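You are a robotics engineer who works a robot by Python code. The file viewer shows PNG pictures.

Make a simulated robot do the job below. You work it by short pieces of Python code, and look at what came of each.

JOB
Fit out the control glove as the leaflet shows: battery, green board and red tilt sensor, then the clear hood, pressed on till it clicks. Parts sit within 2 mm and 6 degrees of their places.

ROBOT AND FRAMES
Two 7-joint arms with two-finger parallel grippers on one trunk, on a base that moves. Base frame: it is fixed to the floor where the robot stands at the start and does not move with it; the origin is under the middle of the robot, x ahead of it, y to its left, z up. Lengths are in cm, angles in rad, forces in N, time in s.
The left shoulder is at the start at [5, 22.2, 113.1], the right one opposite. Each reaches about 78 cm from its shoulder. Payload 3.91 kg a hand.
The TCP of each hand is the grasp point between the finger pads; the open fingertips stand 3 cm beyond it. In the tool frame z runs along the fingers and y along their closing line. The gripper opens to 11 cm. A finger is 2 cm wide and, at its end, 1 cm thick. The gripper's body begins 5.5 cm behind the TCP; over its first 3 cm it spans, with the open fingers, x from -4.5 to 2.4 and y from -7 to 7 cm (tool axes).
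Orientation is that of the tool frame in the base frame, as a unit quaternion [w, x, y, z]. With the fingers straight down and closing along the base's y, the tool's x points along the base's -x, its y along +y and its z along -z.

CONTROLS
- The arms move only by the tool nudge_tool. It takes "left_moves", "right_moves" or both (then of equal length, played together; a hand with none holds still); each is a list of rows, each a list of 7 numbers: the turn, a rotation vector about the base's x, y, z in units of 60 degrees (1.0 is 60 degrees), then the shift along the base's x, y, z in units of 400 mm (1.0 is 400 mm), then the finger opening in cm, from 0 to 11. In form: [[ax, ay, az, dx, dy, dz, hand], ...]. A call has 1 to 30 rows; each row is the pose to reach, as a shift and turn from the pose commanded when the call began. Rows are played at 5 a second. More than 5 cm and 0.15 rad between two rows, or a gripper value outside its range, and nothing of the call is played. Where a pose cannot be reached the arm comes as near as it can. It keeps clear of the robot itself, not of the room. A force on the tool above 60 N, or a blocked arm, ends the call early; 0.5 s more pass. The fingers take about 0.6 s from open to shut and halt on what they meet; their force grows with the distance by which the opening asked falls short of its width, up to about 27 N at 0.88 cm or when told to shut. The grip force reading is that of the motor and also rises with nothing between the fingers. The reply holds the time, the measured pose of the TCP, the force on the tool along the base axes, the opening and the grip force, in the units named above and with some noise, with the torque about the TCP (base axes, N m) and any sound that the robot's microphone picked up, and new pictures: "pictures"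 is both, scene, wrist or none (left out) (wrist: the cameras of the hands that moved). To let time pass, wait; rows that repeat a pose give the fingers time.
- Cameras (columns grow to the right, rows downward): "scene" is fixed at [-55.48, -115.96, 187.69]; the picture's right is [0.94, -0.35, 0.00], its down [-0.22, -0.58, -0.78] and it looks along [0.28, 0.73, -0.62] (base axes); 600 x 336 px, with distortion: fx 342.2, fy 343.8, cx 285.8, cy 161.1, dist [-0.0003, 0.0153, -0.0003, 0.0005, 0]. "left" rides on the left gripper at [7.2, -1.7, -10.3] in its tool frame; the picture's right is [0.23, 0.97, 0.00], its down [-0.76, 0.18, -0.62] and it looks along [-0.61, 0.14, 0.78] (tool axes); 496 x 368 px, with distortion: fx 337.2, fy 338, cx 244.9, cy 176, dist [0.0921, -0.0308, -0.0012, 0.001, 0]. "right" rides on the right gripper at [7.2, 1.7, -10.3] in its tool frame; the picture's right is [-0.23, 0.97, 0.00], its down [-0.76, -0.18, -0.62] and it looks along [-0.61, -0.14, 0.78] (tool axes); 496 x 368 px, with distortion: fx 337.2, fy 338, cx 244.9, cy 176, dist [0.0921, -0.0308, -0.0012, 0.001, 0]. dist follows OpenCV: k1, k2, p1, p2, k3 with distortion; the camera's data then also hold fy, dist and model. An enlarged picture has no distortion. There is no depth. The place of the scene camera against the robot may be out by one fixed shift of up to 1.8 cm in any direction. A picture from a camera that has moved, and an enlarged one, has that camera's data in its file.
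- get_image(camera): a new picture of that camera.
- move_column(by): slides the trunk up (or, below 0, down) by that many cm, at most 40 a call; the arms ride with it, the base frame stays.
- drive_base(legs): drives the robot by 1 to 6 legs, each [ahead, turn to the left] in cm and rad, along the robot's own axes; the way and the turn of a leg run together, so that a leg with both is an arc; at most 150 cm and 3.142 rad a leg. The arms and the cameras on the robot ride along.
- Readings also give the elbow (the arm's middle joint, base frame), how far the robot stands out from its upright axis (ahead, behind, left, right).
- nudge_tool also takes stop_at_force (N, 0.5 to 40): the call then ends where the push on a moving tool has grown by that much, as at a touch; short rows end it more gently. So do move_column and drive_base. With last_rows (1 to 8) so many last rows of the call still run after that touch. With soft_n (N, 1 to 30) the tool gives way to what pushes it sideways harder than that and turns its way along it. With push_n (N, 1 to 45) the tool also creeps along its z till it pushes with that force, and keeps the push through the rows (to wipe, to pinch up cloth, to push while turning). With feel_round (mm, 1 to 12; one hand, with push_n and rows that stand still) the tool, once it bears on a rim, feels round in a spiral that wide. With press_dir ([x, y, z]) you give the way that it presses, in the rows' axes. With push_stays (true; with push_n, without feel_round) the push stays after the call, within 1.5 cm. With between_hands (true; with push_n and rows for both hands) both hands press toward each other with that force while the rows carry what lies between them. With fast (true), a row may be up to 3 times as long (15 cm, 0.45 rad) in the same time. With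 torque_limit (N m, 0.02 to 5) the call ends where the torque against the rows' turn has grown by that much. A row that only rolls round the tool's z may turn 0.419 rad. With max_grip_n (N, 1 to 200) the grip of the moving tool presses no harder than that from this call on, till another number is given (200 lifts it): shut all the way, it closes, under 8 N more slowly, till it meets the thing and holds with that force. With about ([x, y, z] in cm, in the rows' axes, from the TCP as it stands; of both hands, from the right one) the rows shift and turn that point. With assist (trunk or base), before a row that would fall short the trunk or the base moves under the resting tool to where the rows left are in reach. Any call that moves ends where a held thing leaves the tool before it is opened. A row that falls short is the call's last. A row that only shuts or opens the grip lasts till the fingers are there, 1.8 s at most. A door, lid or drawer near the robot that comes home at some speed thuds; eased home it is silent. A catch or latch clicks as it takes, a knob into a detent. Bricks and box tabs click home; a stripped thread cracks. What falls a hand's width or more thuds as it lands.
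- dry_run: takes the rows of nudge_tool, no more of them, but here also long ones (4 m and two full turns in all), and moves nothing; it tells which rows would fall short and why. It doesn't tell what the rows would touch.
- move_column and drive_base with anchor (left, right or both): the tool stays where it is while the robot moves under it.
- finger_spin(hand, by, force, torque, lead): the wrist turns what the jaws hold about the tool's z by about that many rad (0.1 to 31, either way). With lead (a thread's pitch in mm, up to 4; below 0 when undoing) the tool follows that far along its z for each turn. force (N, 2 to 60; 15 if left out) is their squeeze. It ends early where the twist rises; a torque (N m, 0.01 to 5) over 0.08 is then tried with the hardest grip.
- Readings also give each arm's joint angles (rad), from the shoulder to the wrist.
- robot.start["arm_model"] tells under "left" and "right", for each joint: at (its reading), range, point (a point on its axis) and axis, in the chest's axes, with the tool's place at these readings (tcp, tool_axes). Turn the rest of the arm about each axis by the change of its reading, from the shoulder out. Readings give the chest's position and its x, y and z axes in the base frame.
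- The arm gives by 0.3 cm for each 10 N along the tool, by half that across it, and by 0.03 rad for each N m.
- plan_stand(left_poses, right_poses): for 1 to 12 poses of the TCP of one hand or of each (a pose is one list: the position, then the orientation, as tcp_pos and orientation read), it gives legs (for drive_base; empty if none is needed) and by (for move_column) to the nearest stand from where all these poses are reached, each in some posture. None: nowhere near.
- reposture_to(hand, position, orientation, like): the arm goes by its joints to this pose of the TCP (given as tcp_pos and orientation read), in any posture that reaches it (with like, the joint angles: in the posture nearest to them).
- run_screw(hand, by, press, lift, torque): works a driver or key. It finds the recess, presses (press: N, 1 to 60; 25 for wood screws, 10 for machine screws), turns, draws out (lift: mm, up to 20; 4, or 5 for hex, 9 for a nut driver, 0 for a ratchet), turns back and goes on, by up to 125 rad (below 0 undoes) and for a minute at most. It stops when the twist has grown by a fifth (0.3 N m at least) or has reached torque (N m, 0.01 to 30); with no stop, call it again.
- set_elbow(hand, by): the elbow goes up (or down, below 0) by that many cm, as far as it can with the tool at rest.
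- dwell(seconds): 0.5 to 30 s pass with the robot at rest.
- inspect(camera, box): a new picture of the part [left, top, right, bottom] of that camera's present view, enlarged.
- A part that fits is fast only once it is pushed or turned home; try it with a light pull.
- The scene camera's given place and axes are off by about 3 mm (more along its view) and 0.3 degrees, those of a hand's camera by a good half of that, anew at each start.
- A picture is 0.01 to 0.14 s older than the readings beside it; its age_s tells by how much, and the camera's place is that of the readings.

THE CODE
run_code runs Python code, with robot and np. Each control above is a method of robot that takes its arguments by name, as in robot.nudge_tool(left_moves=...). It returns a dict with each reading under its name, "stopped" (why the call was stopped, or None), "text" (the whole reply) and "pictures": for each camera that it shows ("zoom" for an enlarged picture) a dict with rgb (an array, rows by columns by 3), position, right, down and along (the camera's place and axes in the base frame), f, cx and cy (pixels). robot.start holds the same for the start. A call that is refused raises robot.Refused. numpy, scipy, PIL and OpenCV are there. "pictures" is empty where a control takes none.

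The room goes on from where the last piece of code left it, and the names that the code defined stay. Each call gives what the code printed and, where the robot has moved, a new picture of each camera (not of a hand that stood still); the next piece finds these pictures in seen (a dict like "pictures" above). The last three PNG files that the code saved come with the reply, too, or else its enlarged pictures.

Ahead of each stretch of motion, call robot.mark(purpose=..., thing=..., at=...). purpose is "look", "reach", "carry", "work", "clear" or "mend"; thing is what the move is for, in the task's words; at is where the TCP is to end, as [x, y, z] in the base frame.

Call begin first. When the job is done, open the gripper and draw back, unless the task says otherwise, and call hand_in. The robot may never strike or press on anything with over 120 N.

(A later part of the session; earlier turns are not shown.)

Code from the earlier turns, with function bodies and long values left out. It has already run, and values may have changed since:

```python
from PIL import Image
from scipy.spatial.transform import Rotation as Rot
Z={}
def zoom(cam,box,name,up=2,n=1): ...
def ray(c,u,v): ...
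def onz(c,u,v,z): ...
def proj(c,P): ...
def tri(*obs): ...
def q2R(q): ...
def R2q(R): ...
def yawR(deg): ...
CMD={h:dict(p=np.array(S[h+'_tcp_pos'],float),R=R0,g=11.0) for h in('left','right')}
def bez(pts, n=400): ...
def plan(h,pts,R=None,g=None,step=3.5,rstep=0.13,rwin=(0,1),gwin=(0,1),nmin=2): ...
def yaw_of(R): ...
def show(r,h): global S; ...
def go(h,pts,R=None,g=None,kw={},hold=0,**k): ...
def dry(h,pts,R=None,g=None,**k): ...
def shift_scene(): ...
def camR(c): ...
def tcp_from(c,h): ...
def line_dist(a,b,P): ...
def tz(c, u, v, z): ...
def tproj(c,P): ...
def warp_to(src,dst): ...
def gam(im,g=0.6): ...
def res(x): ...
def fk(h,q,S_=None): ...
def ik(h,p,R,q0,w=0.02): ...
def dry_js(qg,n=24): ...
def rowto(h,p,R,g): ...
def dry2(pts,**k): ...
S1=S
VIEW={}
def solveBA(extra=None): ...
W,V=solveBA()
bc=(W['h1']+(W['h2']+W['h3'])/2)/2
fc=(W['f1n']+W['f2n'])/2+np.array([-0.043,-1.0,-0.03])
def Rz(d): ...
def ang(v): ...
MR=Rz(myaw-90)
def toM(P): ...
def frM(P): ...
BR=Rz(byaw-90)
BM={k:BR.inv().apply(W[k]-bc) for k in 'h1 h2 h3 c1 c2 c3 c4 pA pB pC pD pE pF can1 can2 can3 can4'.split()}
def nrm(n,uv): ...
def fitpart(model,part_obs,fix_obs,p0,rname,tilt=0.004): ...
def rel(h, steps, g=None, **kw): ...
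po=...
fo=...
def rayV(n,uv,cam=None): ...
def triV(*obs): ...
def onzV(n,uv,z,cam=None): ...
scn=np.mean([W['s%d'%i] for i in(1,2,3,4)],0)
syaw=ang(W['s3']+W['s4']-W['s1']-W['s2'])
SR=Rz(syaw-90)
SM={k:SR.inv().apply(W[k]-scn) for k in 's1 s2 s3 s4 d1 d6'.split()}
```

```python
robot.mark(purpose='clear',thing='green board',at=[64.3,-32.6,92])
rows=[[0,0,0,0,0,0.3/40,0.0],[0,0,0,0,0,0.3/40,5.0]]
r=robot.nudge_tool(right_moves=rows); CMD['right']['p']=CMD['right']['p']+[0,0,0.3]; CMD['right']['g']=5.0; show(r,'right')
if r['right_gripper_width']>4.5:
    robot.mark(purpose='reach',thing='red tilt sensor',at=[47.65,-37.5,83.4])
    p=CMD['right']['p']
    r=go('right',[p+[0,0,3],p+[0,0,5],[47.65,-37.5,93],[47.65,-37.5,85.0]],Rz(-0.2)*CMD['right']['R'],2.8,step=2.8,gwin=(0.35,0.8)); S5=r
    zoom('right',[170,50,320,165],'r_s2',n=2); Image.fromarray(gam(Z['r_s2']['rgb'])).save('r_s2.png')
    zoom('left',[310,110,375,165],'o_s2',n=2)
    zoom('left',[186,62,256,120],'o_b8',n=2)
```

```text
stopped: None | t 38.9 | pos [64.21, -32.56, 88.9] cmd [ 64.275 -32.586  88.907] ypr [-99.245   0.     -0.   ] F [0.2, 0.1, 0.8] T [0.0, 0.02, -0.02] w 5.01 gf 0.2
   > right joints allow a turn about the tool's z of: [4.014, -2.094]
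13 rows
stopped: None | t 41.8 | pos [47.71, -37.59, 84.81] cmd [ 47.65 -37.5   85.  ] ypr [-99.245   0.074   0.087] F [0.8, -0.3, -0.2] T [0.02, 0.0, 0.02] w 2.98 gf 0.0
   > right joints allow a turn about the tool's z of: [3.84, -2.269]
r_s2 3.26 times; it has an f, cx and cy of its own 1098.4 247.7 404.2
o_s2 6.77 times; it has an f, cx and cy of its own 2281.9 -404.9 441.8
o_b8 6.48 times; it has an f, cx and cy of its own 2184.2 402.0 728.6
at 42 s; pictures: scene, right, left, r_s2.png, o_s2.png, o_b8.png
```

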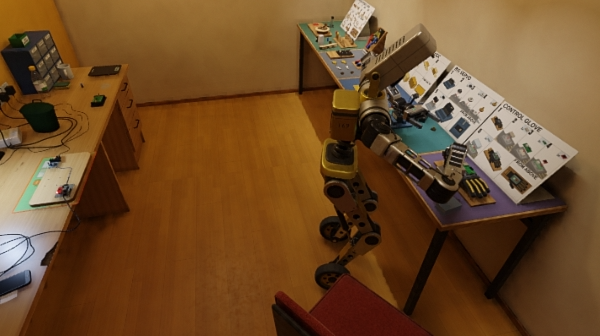

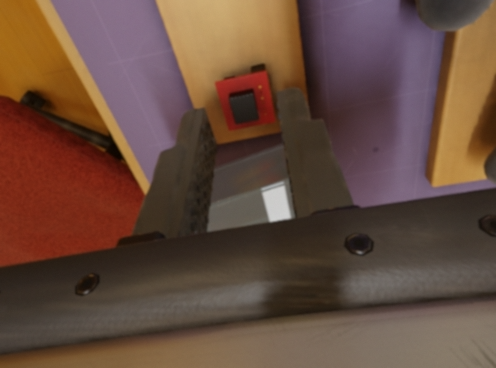

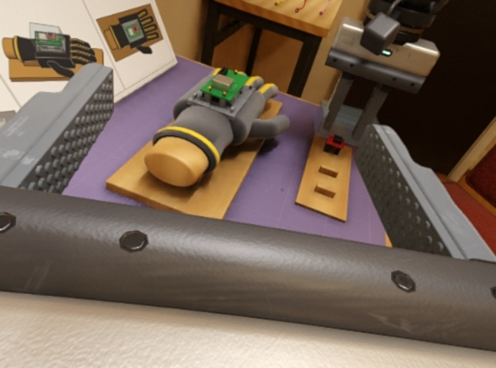

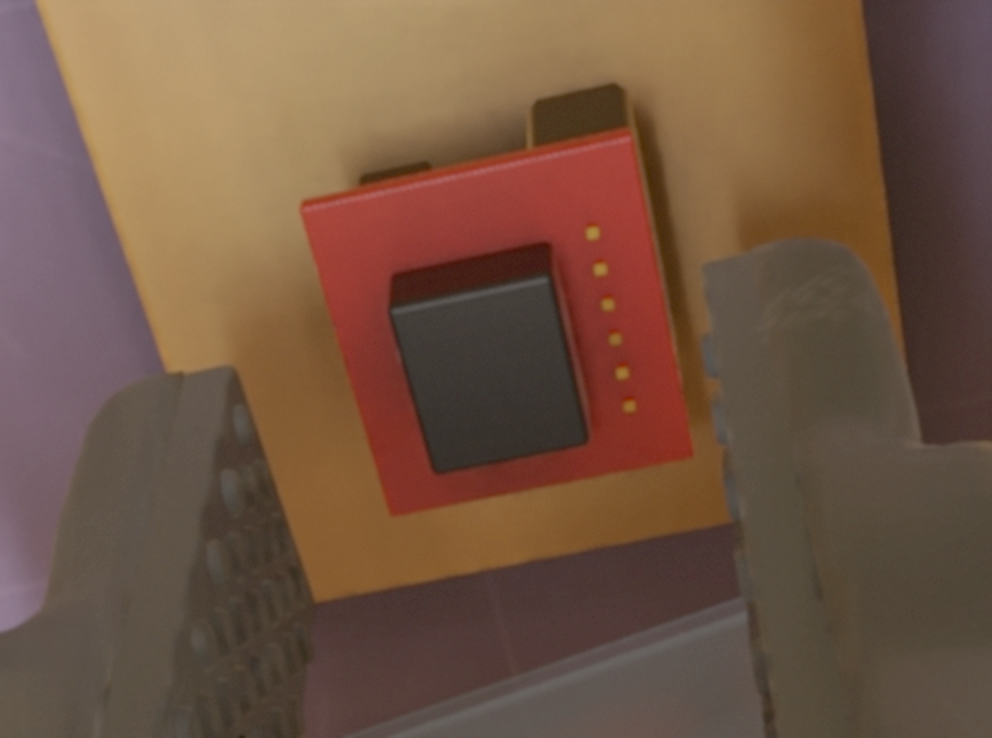

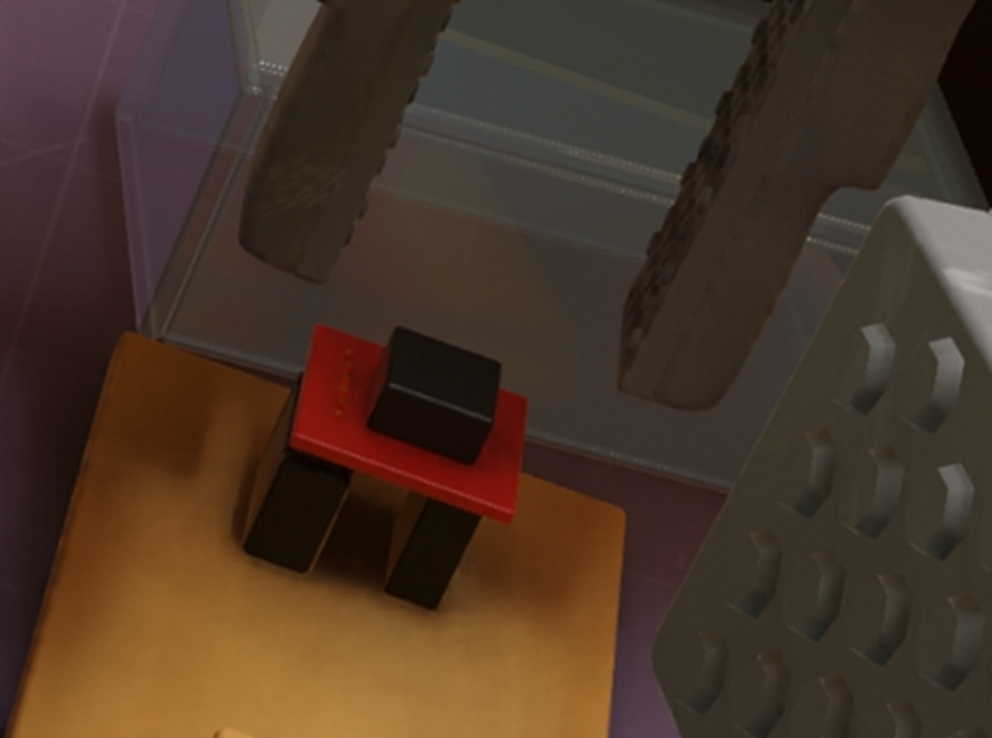

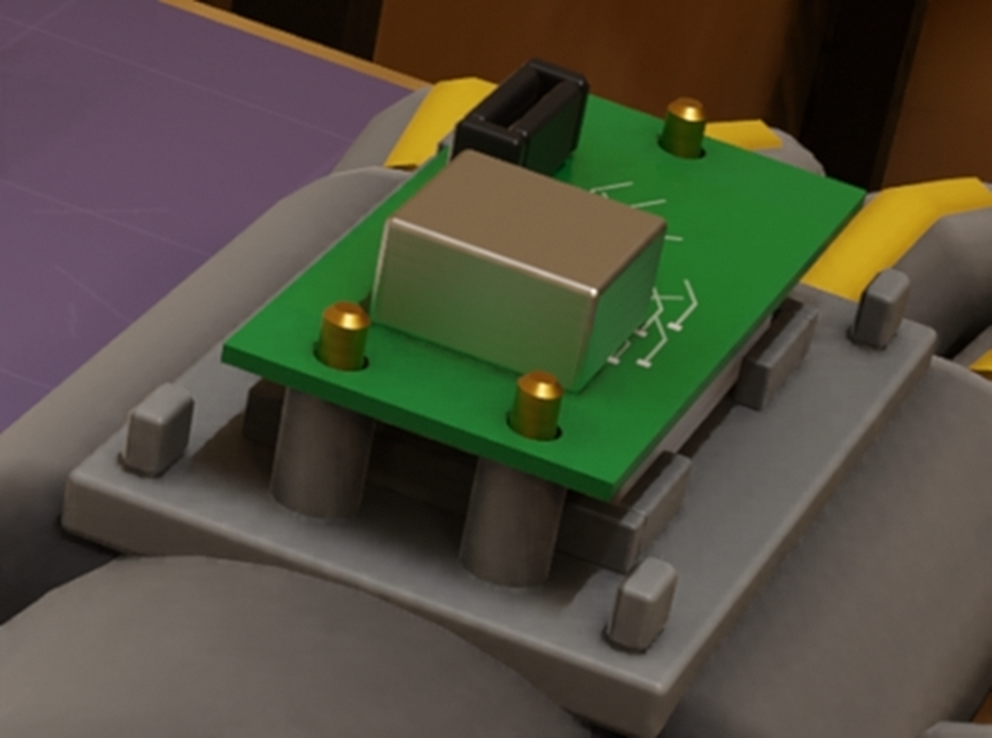

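```python
w=S5['right_gripper_width']/2+0.08
FM=dict(a=np.array([-w,1.0,0]),b=np.array([w,1.0,0]))
po=[('a','r_s2',(235,364)),('b','r_s2',(702,265)),('a','o_s2',(617,392)),('b','o_s2',(324,284))]
fo=[('s1','r_s2',(391,517)),('s2','r_s2',(693,457)),('s3','r_s2',(300,211)),('s4','r_s2',(632,134)),('d1','r_s2',(629,407)),('d6','r_s2',(593,233)),('s1','o_s2',(528,399)),('s2','o_s2',(316,325)),('s3','o_s2',(515,512)),('s4','o_s2',(293,435))]
x,C=fitpart(FM,po,fo,toM([47.6,-37.5,82]),'r_s2')
tip=frM(x[:3]); chip=scn+SR.apply([-0.1,0,0]); print(tip,chip,chip-tip,fk('right',np.array(S5['right_joint angles']),S5)[0])
```

```text
pos in mount [-15.595  -7.529  -3.242] rot deg [-0.    -0.052 -0.069] sd [0.013 0.023 0.033] [0.229 0.231 0.422]
cam corr [-0.072 -0.172  0.074] [-0.043 -0.038 -0.042] [-0.006  0.002 -0.003] rms 0.40065617827620237 []
[ 47.606 -37.581  81.98 ] [ 47.561 -37.543  80.423] [-0.045  0.038 -1.557] [ 47.69  -37.615  84.895]
at 42 s; pictures: none, as the robot has not moved
```

```python
p=CMD['right']['p']
rows,end=plan('right',[p+[-0.045,0.04,-1.52]],None,2.2,step=0.7)
rows+=[rows[-1][:6]+[0.0]]
r=robot.nudge_tool(right_moves=rows,max_grip_n=20); CMD['right']=end; CMD['right']['g']=0.0; show(r,'right'); S6=r
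print(fk('right',np.array(r['right_joint angles']),r)[0])
zoom('right',[170,50,320,165],'r_s3',n=2); Image.fromarray(gam(Z['r_s3']['rgb'])).save('r_s3.png')
zoom('left',[310,110,375,165],'o_s3',n=2); Image.fromarray(gam(Z['o_s3']['rgb'])).save('o_s3.png')
```

```text
stopped: None | t 43.9 | pos [47.65, -37.52, 83.57] cmd [ 47.605 -37.46   83.48 ] ypr [-99.245   0.074   0.087] F [-0.5, 0.0, -0.8] T [-0.01, -0.02, -0.01] w 1.12 gf 17.7
   > right joints allow a turn about the tool's z of: [4.014, -2.269]
[ 47.66  -37.54   83.522]
r_s3 3.26 times; it has an f, cx and cy of its own 1098.4 247.7 404.2
o_s3 6.77 times; it has an f, cx and cy of its own 2281.9 -404.9 441.8
at 44 s; pictures: scene, right, r_s3.png, o_s3.png
```

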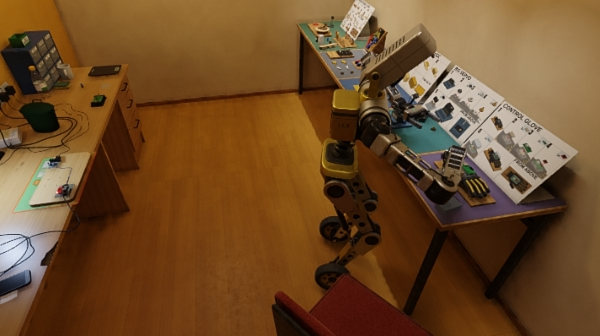

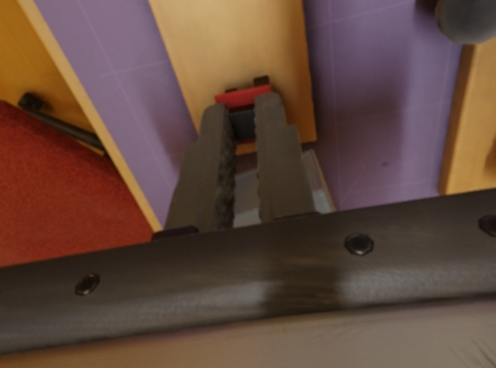

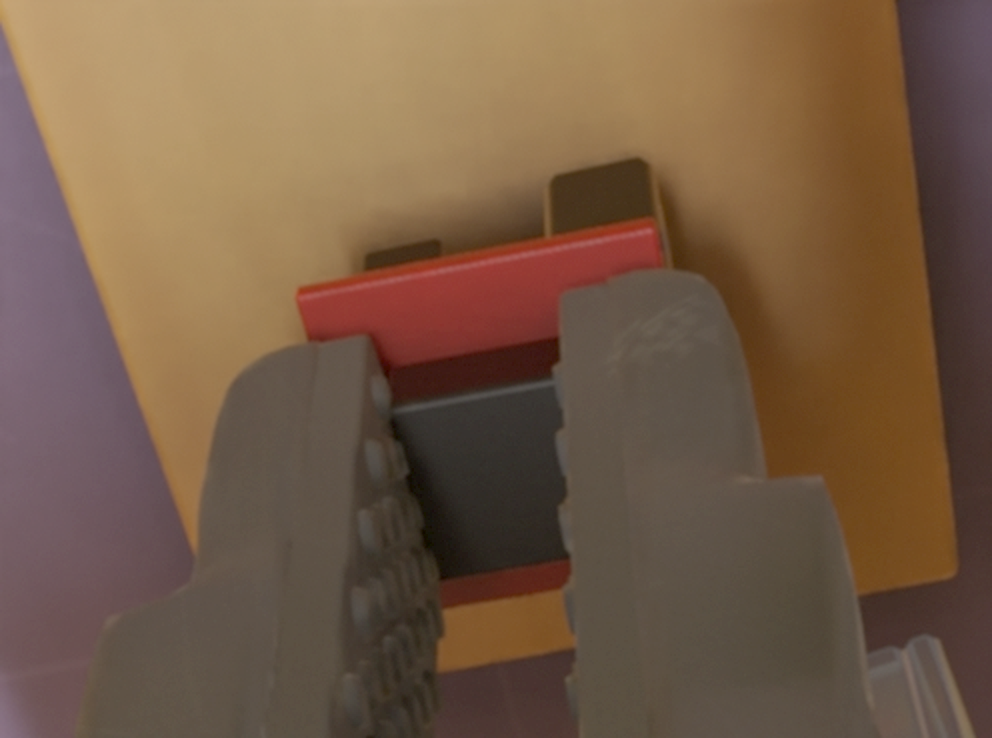

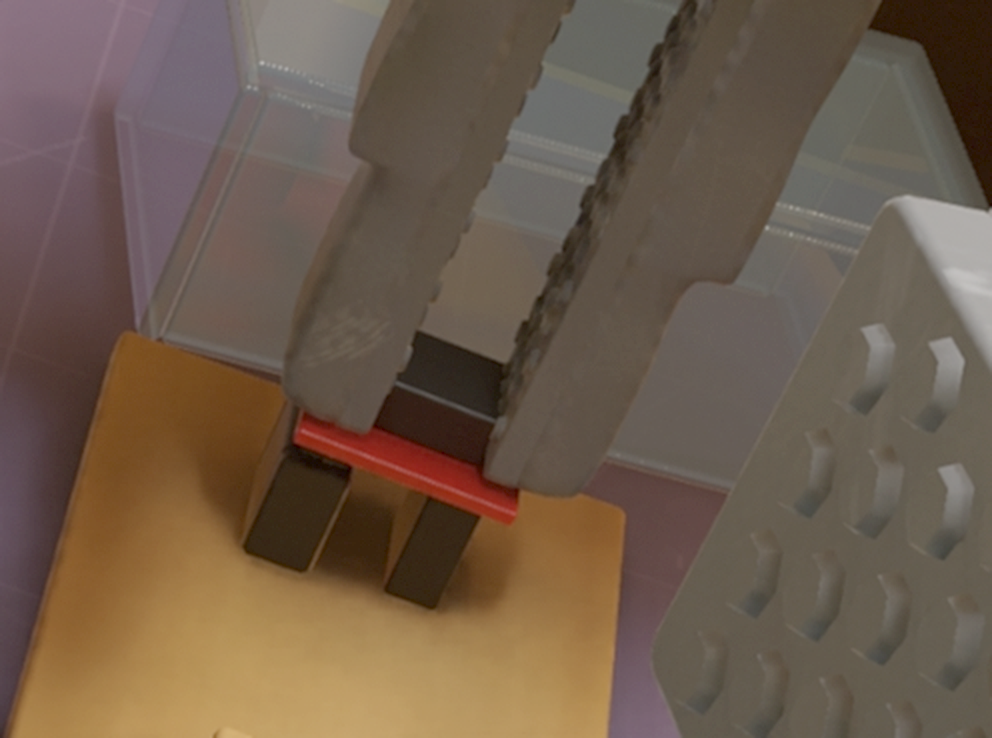

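```python
d=frM([0.29,-1.36,3.95])-scn; p=CMD['right']['p']
robot.mark(purpose='carry',thing='red tilt sensor',at=[float(v) for v in (p+d-[0,0,1.5]).round(1)])
r=go('right',[p+[0,0,1.5],p+[0,0,3.5],p+[1.5,0.3,10.8],p+[d[0],d[1],10.8],p+d],step=2.0); S7=r
print(fk('right',np.array(r['right_joint angles']),r)[0])
zoom('right',[160,0,340,160],'r_s4',n=2); Image.fromarray(gam(Z['r_s4']['rgb'])).save('r_s4.png')
zoom('left',[186,42,262,120],'o_s4',n=2); Image.fromarray(gam(Z['o_s4']['rgb'])).save('o_s4.png')
zoom('left',[205,46,250,82],'o_s5',n=3); Image.fromarray(gam(Z['o_s5']['rgb'])).save('o_s5.png')
```

```text
18 rows
stopped: None | t 47.8 | pos [64.12, -33.96, 91.99] cmd [ 64.236 -34.015  92.23 ] ypr [-99.171   0.074   0.087] F [0.1, 0.3, 0.3] T [-0.03, -0.01, -0.01] w 1.12 gf 17.7
   > right joints allow a turn about the tool's z of: [4.014, -2.094]
[ 64.188 -34.031  92.181]
r_s4 2.37 times; it has an f, cx and cy of its own 798.8 236.3 406.2
o_s4 4.84 times; it has an f, cx and cy of its own 1632.3 348.5 637.7
o_s5 10.56 times; it has an f, cx and cy of its own 3560.9 430.6 1350.8
at 48 s; pictures: scene, right, r_s4.png, o_s4.png, o_s5.png
```

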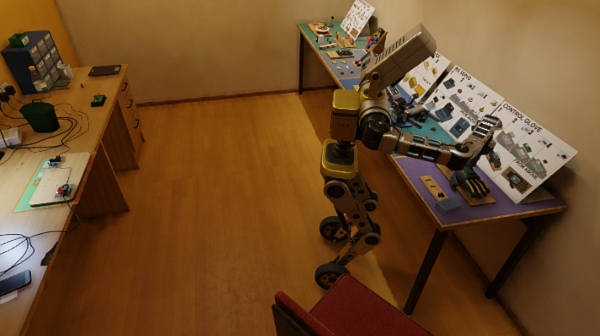

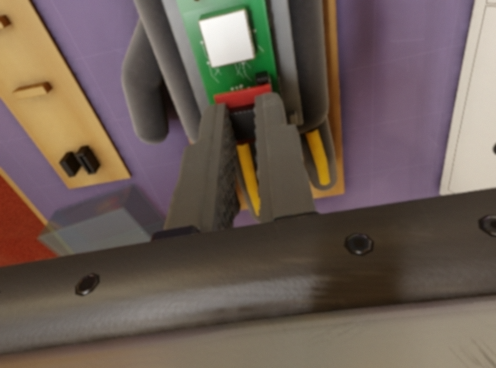

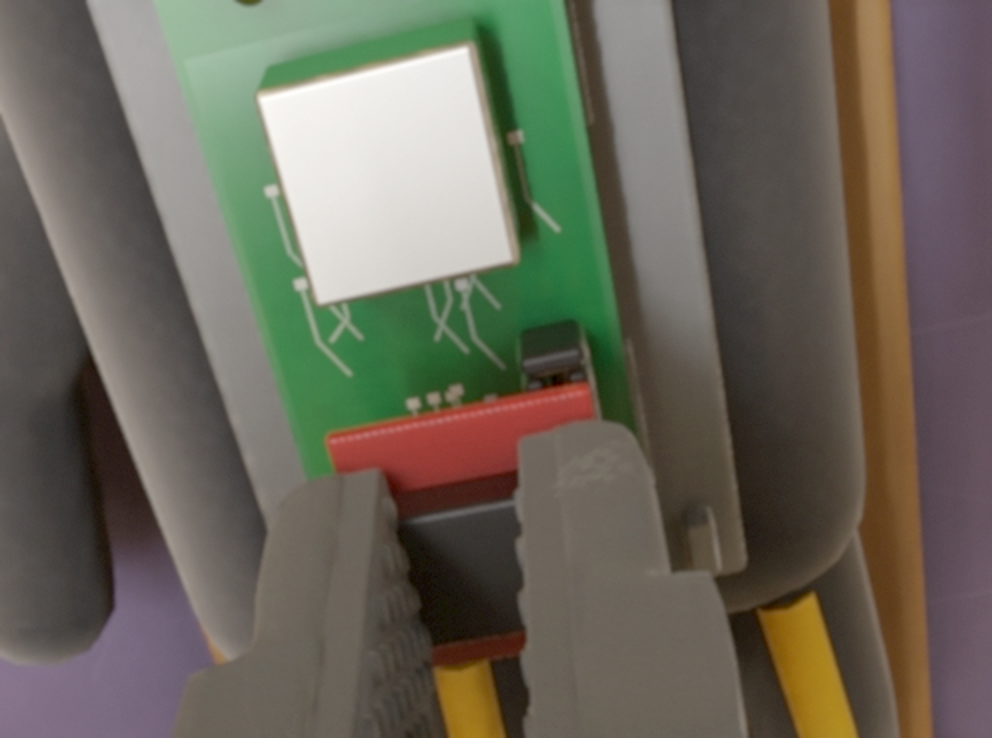

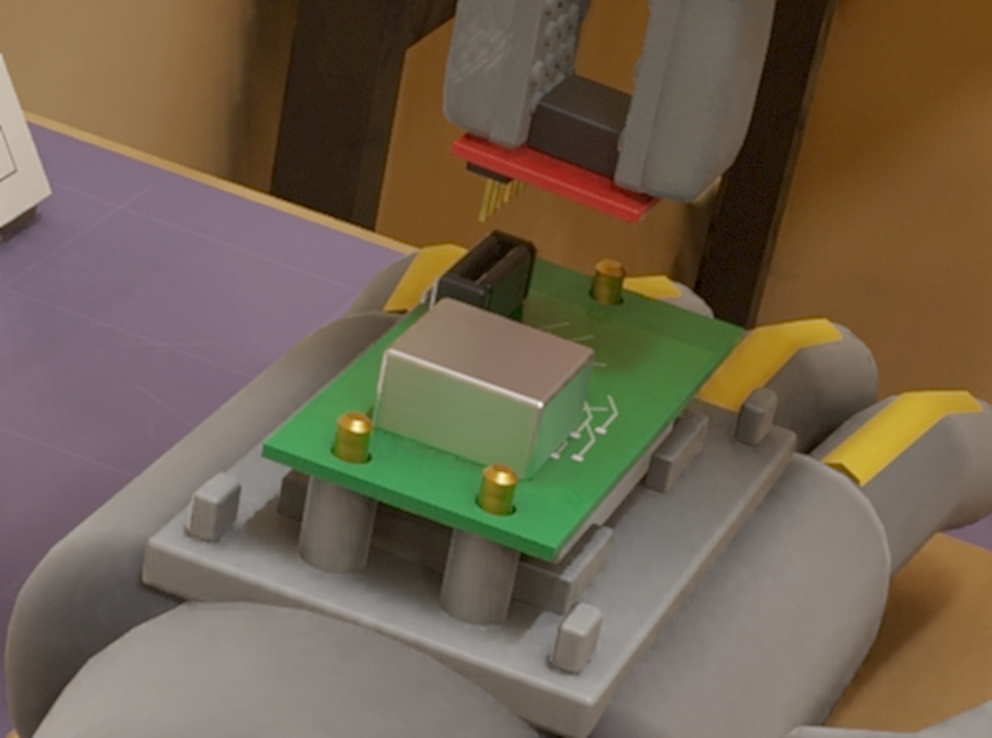

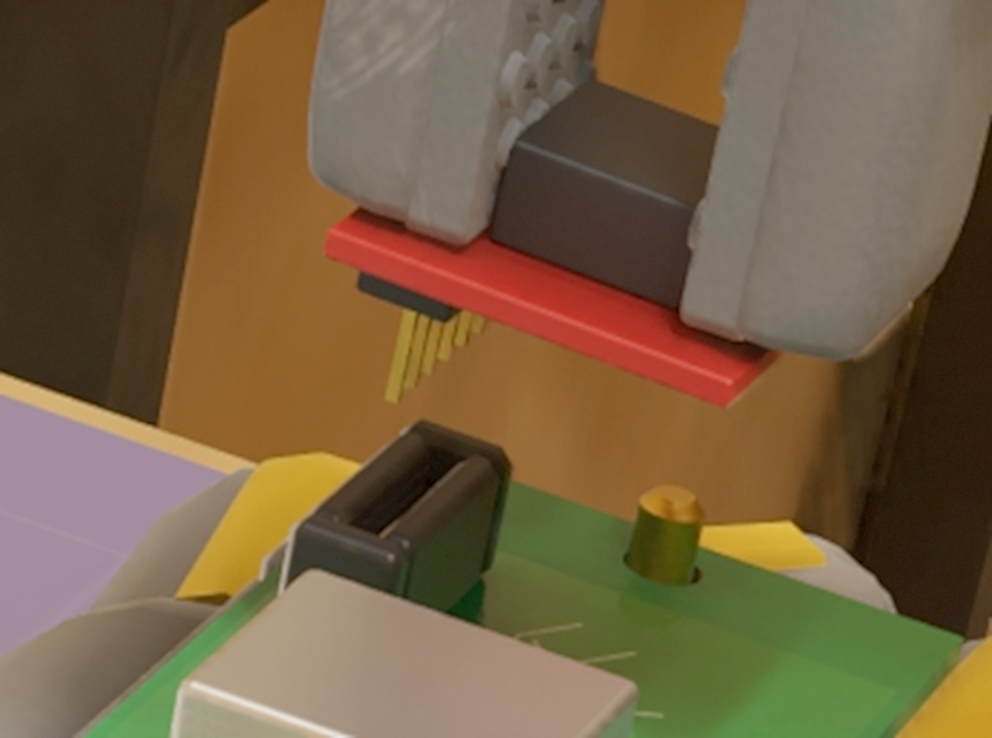

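```python
# socket in the board frame, from the earlier in-hand view
po=[('h2','r_b6',(373,450)),('h3','r_b6',(687,375)),('c3','r_b7',(251,162)),('c4','r_b7',(613,74)),('h1','r_b5',(574,682)),('c1','r_b5',(450,731)),('pA','r_b6',(797,691)),('pB','r_sock',(242,209)),('pC','r_sock',(63,207)),('pD','r_b5',(399,444)),('pE','r_b5',(374,370)),
('c3','o_b7',(616,481)),('c4','o_b7',(222,347)),('pD','o_b7',(673,326)),('pE','o_b7',(642,363)),('can3','o_b7',(593,290)),('can1','o_b7',(663,219))]
fo=[('m4','o_b7',(65,477)),('m3','o_b7',(662,696)),('m1','o_b7',(935,335)),('m3','r_b7',(170,87)),('pin2','r_b7',(354,206)),('pin3','r_b7',(535,165)),('pin1','r_b7',(580,706)),('pin1','o_b7',(684,105)),('pin2','o_b7',(537,380)),('pin3','o_b7',(344,310))]
xb,Cb=fitpart(BM,po,fo,[0,0,1.4],'r_b7')
def inpart(x,n,uv,cam,axis,val):
    o,d=rayV(n,uv,cam); Rp=Rot.from_rotvec(x[3:6]); o=Rp.inv().apply(toM(o)-x[:3]); d=Rp.inv().apply(MR.inv().apply(d))
    return o+d*(val-o[axis])/d[axis]
for nm,uv,z in [('nearL',(341,155),.79),('nearR',(556,125),.79),('farL',(440,595),.79),('farR',(645,570),.79),('near wall inner',(460,171),.85),('far wall outer',(548,613),.85),('near base',(435,0),0),('slotL far',(507,535),.79),('slotR far',(552,520),.79),('slotR near',(488,190),.79),('side end',(470,571),.85),('side end',(597,548),.85)]:
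    print(nm,inpart(xb,'r_sock',uv,Cb['right'],2,z))
zoom('right',[208,62,284,120],'r_s5',n=3); Image.fromarray(gam(Z['r_s5']['rgb'])).save('r_s5.png')
zoom('left',[210,54,238,76],'o_s6',n=3); Image.fromarray(gam(Z['o_s6']['rgb'],0.5)).save('o_s6.png')
```

```text
pos in mount [-0.046  0.043  1.422] rot deg [0.079 0.162 0.033] sd [0.011 0.016 0.018] [0.186 0.266 0.185]
cam corr [ 0.014 -0.014  0.125] [0.032 0.039 0.1  ] [-0.013 -0.012  0.004] rms 4.393714101535712 [('pC', 'r_sock', array([-31.5,   5.1])), ('c3', 'o_b7', array([-1.8,  0.1])), ('c4', 'o_b7', array([-0.1, -1.7]))]
nearL [ 0.771 -0.438  0.79 ]
nearR [ 1.444 -0.48   0.79 ]
farL [ 0.769 -2.243  0.79 ]
farR [ 1.458 -2.293  0.79 ]
near wall inner [ 1.126 -0.541  0.85 ]
far wall outer [ 1.114 -2.353  0.85 ]
near base [ 1.124 -0.431  0.   ]
slotL far [ 1.031 -2.041  0.79 ]
slotR far [ 1.187 -2.012  0.79 ]
slotR near [ 1.197 -0.67   0.79 ]
side end [ 0.888 -2.116  0.85 ]
side end [ 1.317 -2.116  0.85 ]
r_s5 6.49 times; it has an f, cx and cy of its own 2187.4 241.1 729.7
o_s6 15.66 times; it has an f, cx and cy of its own 5279.9 572.2 1899.3
at 48 s; pictures: r_s5.png, o_s6.png
```

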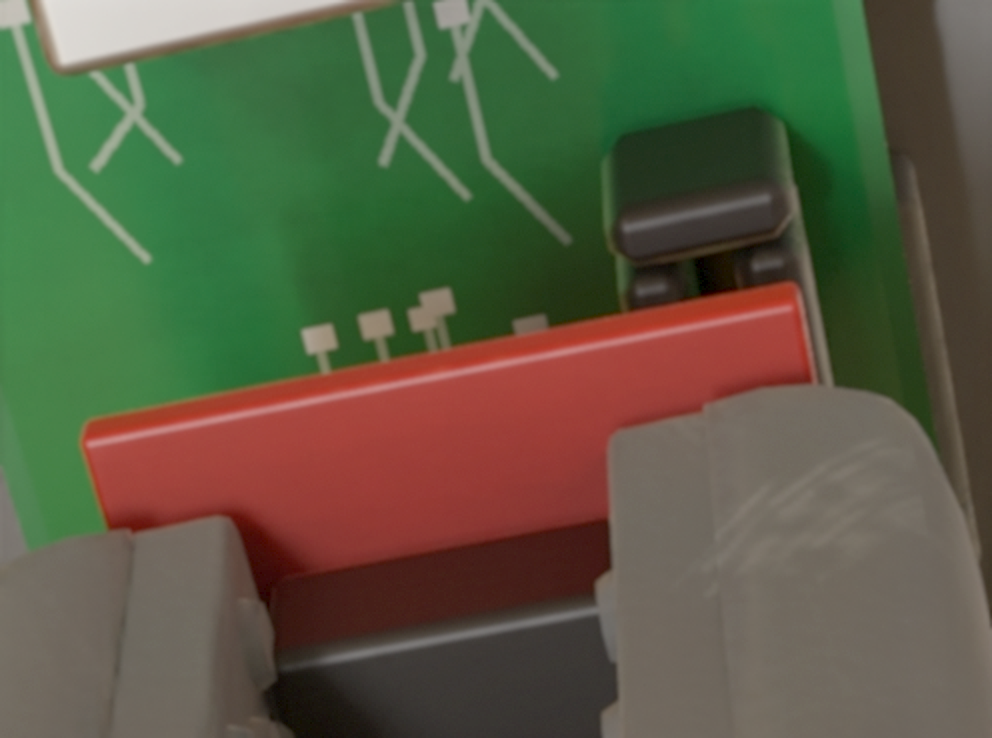

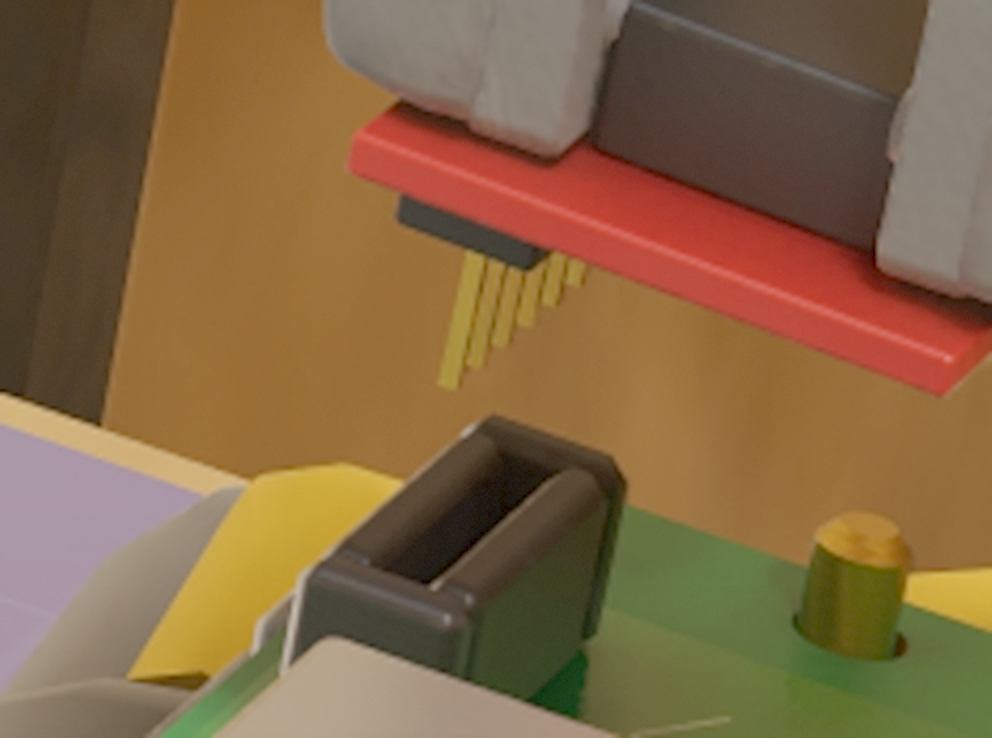

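```python
po=[o for o in po if o[0]!='pC']+[('pC','r_b5',(497,537))]
xb,Cb=fitpart(BM,po,fo,[0,0,1.4],'r_b7')
po2=[('pA','r_s4',(515,137)),('pE','r_s4',(271,191)),('pD','r_s4',(301,286)),('pF','r_s5',(451,13)),('pC','r_s5',(319,338)),('can1','r_s4',(316,308)),('can2','r_s4',(521,263)),('can3','r_s4',(256,92)),('can4','r_s4',(474,40)),
('c3','o_b8',(617,481)),('c4','o_b8',(224,346)),('c1','o_b8',(867,190)),('pD','o_b8',(676,326)),('pE','o_b8',(644,363)),('can3','o_b8',(595,291)),('can1','o_b8',(667,221))]
fo2=[('m4','o_b8',(68,474)),('m3','o_b8',(665,694)),('m1','o_b8',(938,331)),('pin1','o_b8',(687,102)),('pin2','o_b8',(541,376)),('pin3','o_b8',(347,306)),('m2','r_s4',(748,571))]
xb2,Cb2=fitpart(BM,po2,fo2,[0,0,1.4],'r_s4')
def rayP(x,n,uv,cam):
    o,d=rayV(n,uv,cam); Rp=Rot.from_rotvec(x[3:6]); return Rp.inv().apply(toM(o)-x[:3]),Rp.inv().apply(MR.inv().apply(d))
def trir(rs):
    A=np.zeros((3,3));b=np.zeros(3)
    for o,d in rs:
        M=np.eye(3)-np.outer(d,d);A+=M;b+=M@o
    P=np.linalg.solve(A,b); return P,np.array([np.linalg.norm(np.cross(P-o,d)) for o,d in rs])
print('far top -X',trir([rayP(xb,'r_sock',(476,625),Cb['right']),rayP(xb2,'o_s6',(612,457),Cb2['left'])]))
print('far top +X',trir([rayP(xb,'r_sock',(622,600),Cb['right']),rayP(xb2,'o_s6',(492,415),Cb2['left'])]))
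print('near top inner',trir([rayP(xb,'r_sock',(460,171),Cb['right']),rayP(xb2,'r_s5',(706,248),Cb2['right']),rayP(xb2,'o_s6',(392,577),Cb2['left'])]))
print('near base',inpart(xb2,'r_s5',(690,122),Cb2['right'],2,0.03))
for k in BM: W['B'+k]=frM(Rot.from_rotvec(xb2[3:6]).apply(BM[k])+xb2[:3])
fo3=[('B'+k,n,uv) for k,n,uv in po2]+fo2
for L in (0.85,0.9,0.95,1.0,1.05):
    SM.update(s3=np.array([-1.2,1.3,0]),s4=np.array([1.2,1.3,0]),t6=np.array([0.8,0.735,-L]),t1=np.array([0.8,-0.665,-L]),s3b=np.array([-1.2,1.3,-0.16]),s4b=np.array([1.2,1.3,-0.16]))
    po3=[('s3','r_s5',(79,443)),('s4','r_s5',(803,302)),('s3','o_s6',(953,366)),('s4','o_s6',(352,134)),('s3b','o_s6',(944,400)),('s4b','o_s6',(346,171)),('t6','o_s6',(447,389)),('t1','o_s6',(572,287)),('k2','o_s5',(583,77))]
    print(L); xs,Cs=fitpart(SM,po3,fo3,[0.3,-1.4,4],'r_s4',tilt=0.05)
```

```text
pos in mount [-0.05   0.043  1.423] rot deg [ 0.065  0.246 -0.034] sd [0.011 0.017 0.018] [0.182 0.315 0.178]
cam corr [ 0.006 -0.017  0.111] [0.031 0.015 0.112] [-0.013 -0.011  0.004] rms 0.602274419727497 [('c3', 'o_b7', array([-1.8,  0.1])), ('c4', 'o_b7', array([-0.1, -1.6]))]
pos in mount [-0.065  0.086  1.41 ] rot deg [ 0.001  0.277 -0.017] sd [0.015 0.044 0.027] [0.145 0.28  0.152]
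cam corr [-0.021 -0.138  0.085] [-0.047 -0.023  0.077] [-0.011 -0.006 -0.006] rms 0.5253748030229303 [('m3', 'o_b8', array([-0.2, -2. ]))]
far top -X (array([ 0.86 , -2.411,  0.775]), array([0.012, 0.012]))
far top +X (array([ 1.364, -2.402,  0.786]), array([0.006, 0.006]))
near top inner (array([ 1.114, -0.574,  0.782]), array([0.013, 0.011, 0.002]))
near base [ 1.109 -0.395  0.03 ]
0.85
pos in mount [ 0.163 -1.252  3.852] rot deg [ 3.821 -1.083 -0.531] sd [0.009 0.014 0.019] [0.74  0.445 0.295]
cam corr [-0.054 -0.137  0.04 ] [-0.103 -0.112  0.076] [-0.01  -0.008 -0.007] rms 1.4219418333554703 [('s3', 'o_s6', array([-0. , -1.9])), ('s4b', 'o_s6', array([-1. ,  1.7])), ('t6', 'o_s6', array([ 0.7, -6.3])), ('k2', 'o_s5', array([0.5, 8.1])), ('m3', 'o_b8', array([-0.1, -2. ]))]
0.9
pos in mount [ 0.164 -1.254  3.88 ] rot deg [ 2.599 -1.116 -0.494] sd [0.009 0.014 0.017] [0.664 0.428 0.285]
cam corr [-0.052 -0.137  0.039] [-0.104 -0.103  0.082] [-0.01  -0.008 -0.007] rms 1.0711251426559185 [('s3', 'o_s6', array([-0.1, -1.9])), ('s4b', 'o_s6', array([-1. ,  1.6])), ('t6', 'o_s6', array([ 0.4, -4.3])), ('k2', 'o_s5', array([0.8, 5.6])), ('m3', 'o_b8', array([-0.1, -2. ]))]
0.95
pos in mount [ 0.164 -1.255  3.907] rot deg [ 1.404 -1.159 -0.46 ] sd [0.009 0.013 0.016] [0.593 0.412 0.274]
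cam corr [-0.051 -0.136  0.038] [-0.104 -0.096  0.087] [-0.01  -0.007 -0.007] rms 0.7793695451077429 [('s3', 'o_s6', array([-0.1, -1.8])), ('t6', 'o_s6', array([ 0.2, -2.3])), ('k2', 'o_s5', array([1.1, 3.1])), ('m3', 'o_b8', array([-0.1, -2. ]))]
1.0
pos in mount [ 0.165 -1.254  3.933] rot deg [ 0.313 -1.264 -0.425] sd [0.009 0.013 0.013] [0.479 0.389 0.267]
cam corr [-0.051 -0.137  0.039] [-0.103 -0.098  0.086] [-0.01  -0.006 -0.006] rms 0.6119644902899191 [('s3', 'o_s6', array([-0.1, -1.8])), ('m3', 'o_b8', array([-0.1, -2. ]))]
1.05
pos in mount [ 0.164 -1.254  3.954] rot deg [-0.506 -1.501 -0.39 ] sd [0.009 0.013 0.013] [0.455 0.397 0.276]
cam corr [-0.056 -0.14   0.04 ] [-0.096 -0.12   0.072] [-0.011 -0.003 -0.005] rms 0.6341368432875917 [('s3', 'o_s6', array([-0. , -1.6])), ('k2', 'o_s5', array([ 1.8, -1. ])), ('m3', 'o_b8', array([-0.1, -2. ]))]
at 48 s; pictures: none, as the robot has not moved
```

```python
L=1.01; SM.update(t6=np.array([0.8,0.735,-L]),t1=np.array([0.8,-0.665,-L]))
slot=Rot.from_rotvec(xb2[3:6]).apply([1.11,-1.41,0.79])+xb2[:3]; print(slot)
p=CMD['right']['p']; dR=Rot.from_rotvec(MR.apply(np.radians([0,1.4,0.4])))
r=go('right',[p+MR.apply([0.16,-0.07,-0.52])],dR*CMD['right']['R'],step=0.25); S8=r
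print(MR.inv().apply(fk('right',np.array(r['right_joint angles']),r)[0]-fk('right',np.array(S7['right_joint angles']),S7)[0]))
zoom('right',[160,0,340,160],'r_s7',n=2); Image.fromarray(gam(Z['r_s7']['rgb'])).save('r_s7.png')
zoom('right',[208,62,284,120],'r_s8',n=3); Image.fromarray(gam(Z['r_s8']['rgb'])).save('r_s8.png')
zoom('left',[210,54,238,76],'o_s8',n=3); Image.fromarray(gam(Z['o_s8']['rgb'],0.5)).save('o_s8.png')
```

```text
[ 1.049 -1.324  2.194]
3 rows
stopped: None | t 48.7 | pos [64.48, -34.14, 91.68] cmd [ 64.382 -34.11   91.71 ] ypr [-99.17    1.306  -0.058] F [-0.1, 0.1, 0.3] T [-0.01, 0.04, -0.02] w 1.12 gf 17.3
   > right joints allow a turn about the tool's z of: [4.014, -1.92]
[ 0.22   0.052 -0.506]
r_s7 2.37 times; it has an f, cx and cy of its own 798.8 236.3 406.2
r_s8 6.49 times; it has an f, cx and cy of its own 2187.4 241.1 729.7
o_s8 15.66 times; it has an f, cx and cy of its own 5279.9 572.2 1899.3
at 49 s; pictures: scene, right, r_s7.png, r_s8.png, o_s8.png
```

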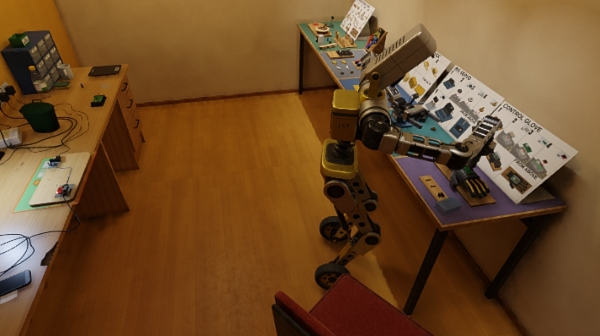

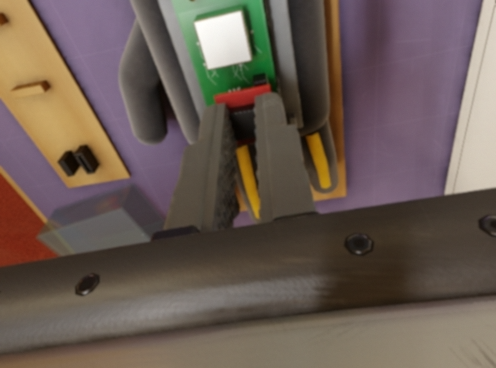

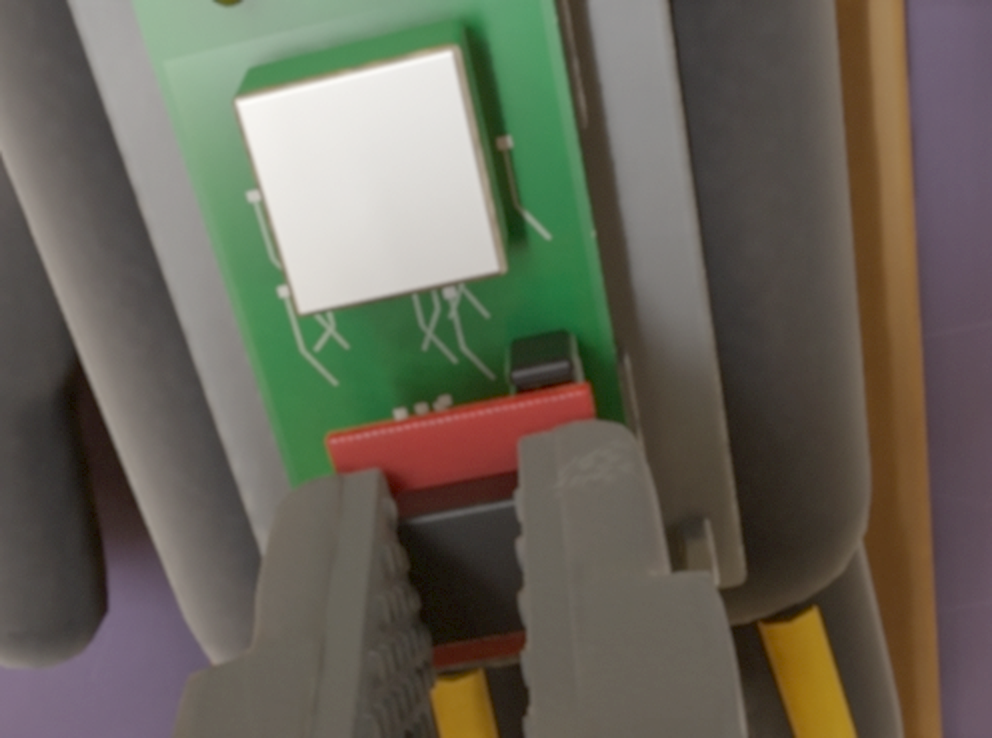

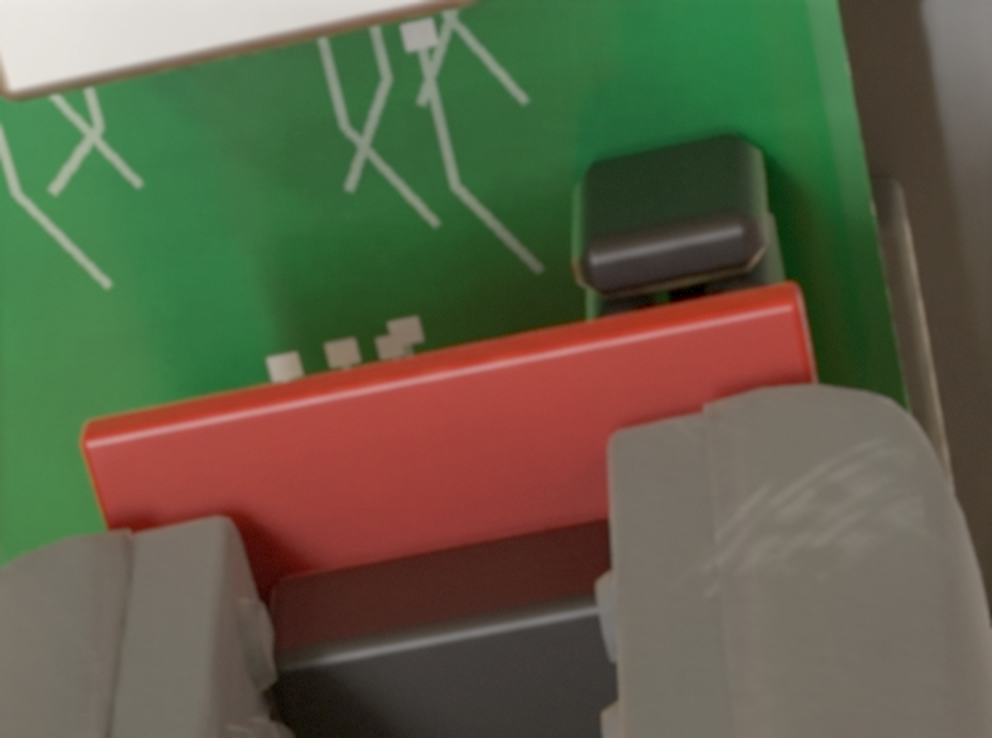

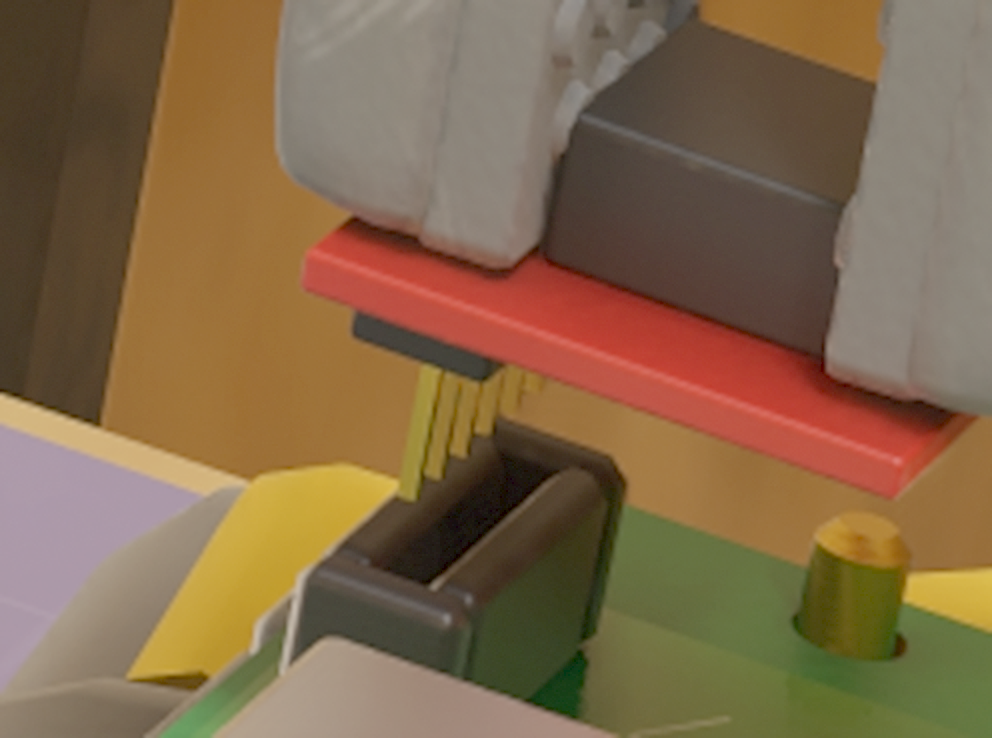

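```python
fo4=[('BpA','r_s7',(504,142)),('BpE','r_s7',(253,196)),('BpD','r_s7',(284,291)),('BpF','r_s8',(418,35)),('BpC','r_s8',(284,367)),('Bcan1','r_s7',(299,317)),('Bcan2','r_s7',(510,274)),('Bcan3','r_s7',(233,97)),('Bcan4','r_s7',(459,43))]+[o for o in fo3 if o[1].startswith('o_')]
po4=[('s3','r_s8',(79,443)),('s4','r_s8',(803,302)),('s3','o_s8',(904,467)),('s4','o_s8',(306,251)),('s3b','o_s8',(896,502)),('s4b','o_s8',(300,288)),('t6','o_s8',(407,501)),('t1','o_s8',(532,394)),('k2','o_s8',(691,19))]
xs,Cs=fitpart(SM,po4,fo4,[0.3,-1.4,3.4],'r_s7',tilt=0.05)
tips=Rot.from_rotvec(xs[3:6]).apply([0.8,0,-L])+xs[:3]; print(tips,slot-tips)
```

```text
pos in mount [ 0.286 -1.367  3.443] rot deg [ 0.046 -0.207 -0.537] sd [0.008 0.012 0.012] [0.419 0.372 0.258]
cam corr [-0.108  0.037 -0.028] [-0.059 -0.139  0.051] [-0.011 -0.007 -0.006] rms 0.5682374258873635 [('Bcan2', 'r_s7', array([-1.5, -0.8])), ('m3', 'o_b8', array([-0.1, -2. ]))]
[ 1.089 -1.374  2.436] [-0.041  0.05  -0.242]
at 49 s; pictures: none, as the robot has not moved
```

```python
p=CMD['right']['p']
r=go('right',[p+MR.apply([-0.04,0.04,-0.1]),p+MR.apply([-0.04,0.04,-0.5])],Rz(0.3)*CMD['right']['R'],step=0.17,kw=dict(stop_at_force=3)); S9=r
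print(MR.inv().apply(fk('right',np.array(r['right_joint angles']),r)[0]-fk('right',np.array(S8['right_joint angles']),S8)[0]))
zoom('left',[186,52,262,120],'o_s10',n=2); Image.fromarray(gam(Z['o_s10']['rgb'])).save('o_s10.png')
zoom('right',[208,62,284,120],'r_s9',n=3); Image.fromarray(gam(Z['r_s9']['rgb'])).save('r_s9.png')
zoom('left',[210,54,238,76],'o_s9',n=3); Image.fromarray(gam(Z['o_s9']['rgb'],0.5)).save('o_s9.png')
```

```text
4 rows
stopped: None | t 49.9 | pos [64.32, -34.01, 91.14] cmd [ 64.35  -34.064  91.21 ] ypr [-98.76    1.218   0.012] F [-0.9, 0.2, 0.5] T [0.01, -0.02, -0.01] w 1.11 gf 17.6
   > right joints allow a turn about the tool's z of: [4.014, -1.92]
[ 0.    -0.06  -0.504]
o_s10 5.54 times; it has an f, cx and cy of its own 1867.2 363.1 676.3
r_s9 6.49 times; it has an f, cx and cy of its own 2187.4 241.1 729.7
o_s9 15.66 times; it has an f, cx and cy of its own 5279.9 572.2 1899.3
at 50 s; pictures: scene, right, o_s10.png, r_s9.png, o_s9.png
```

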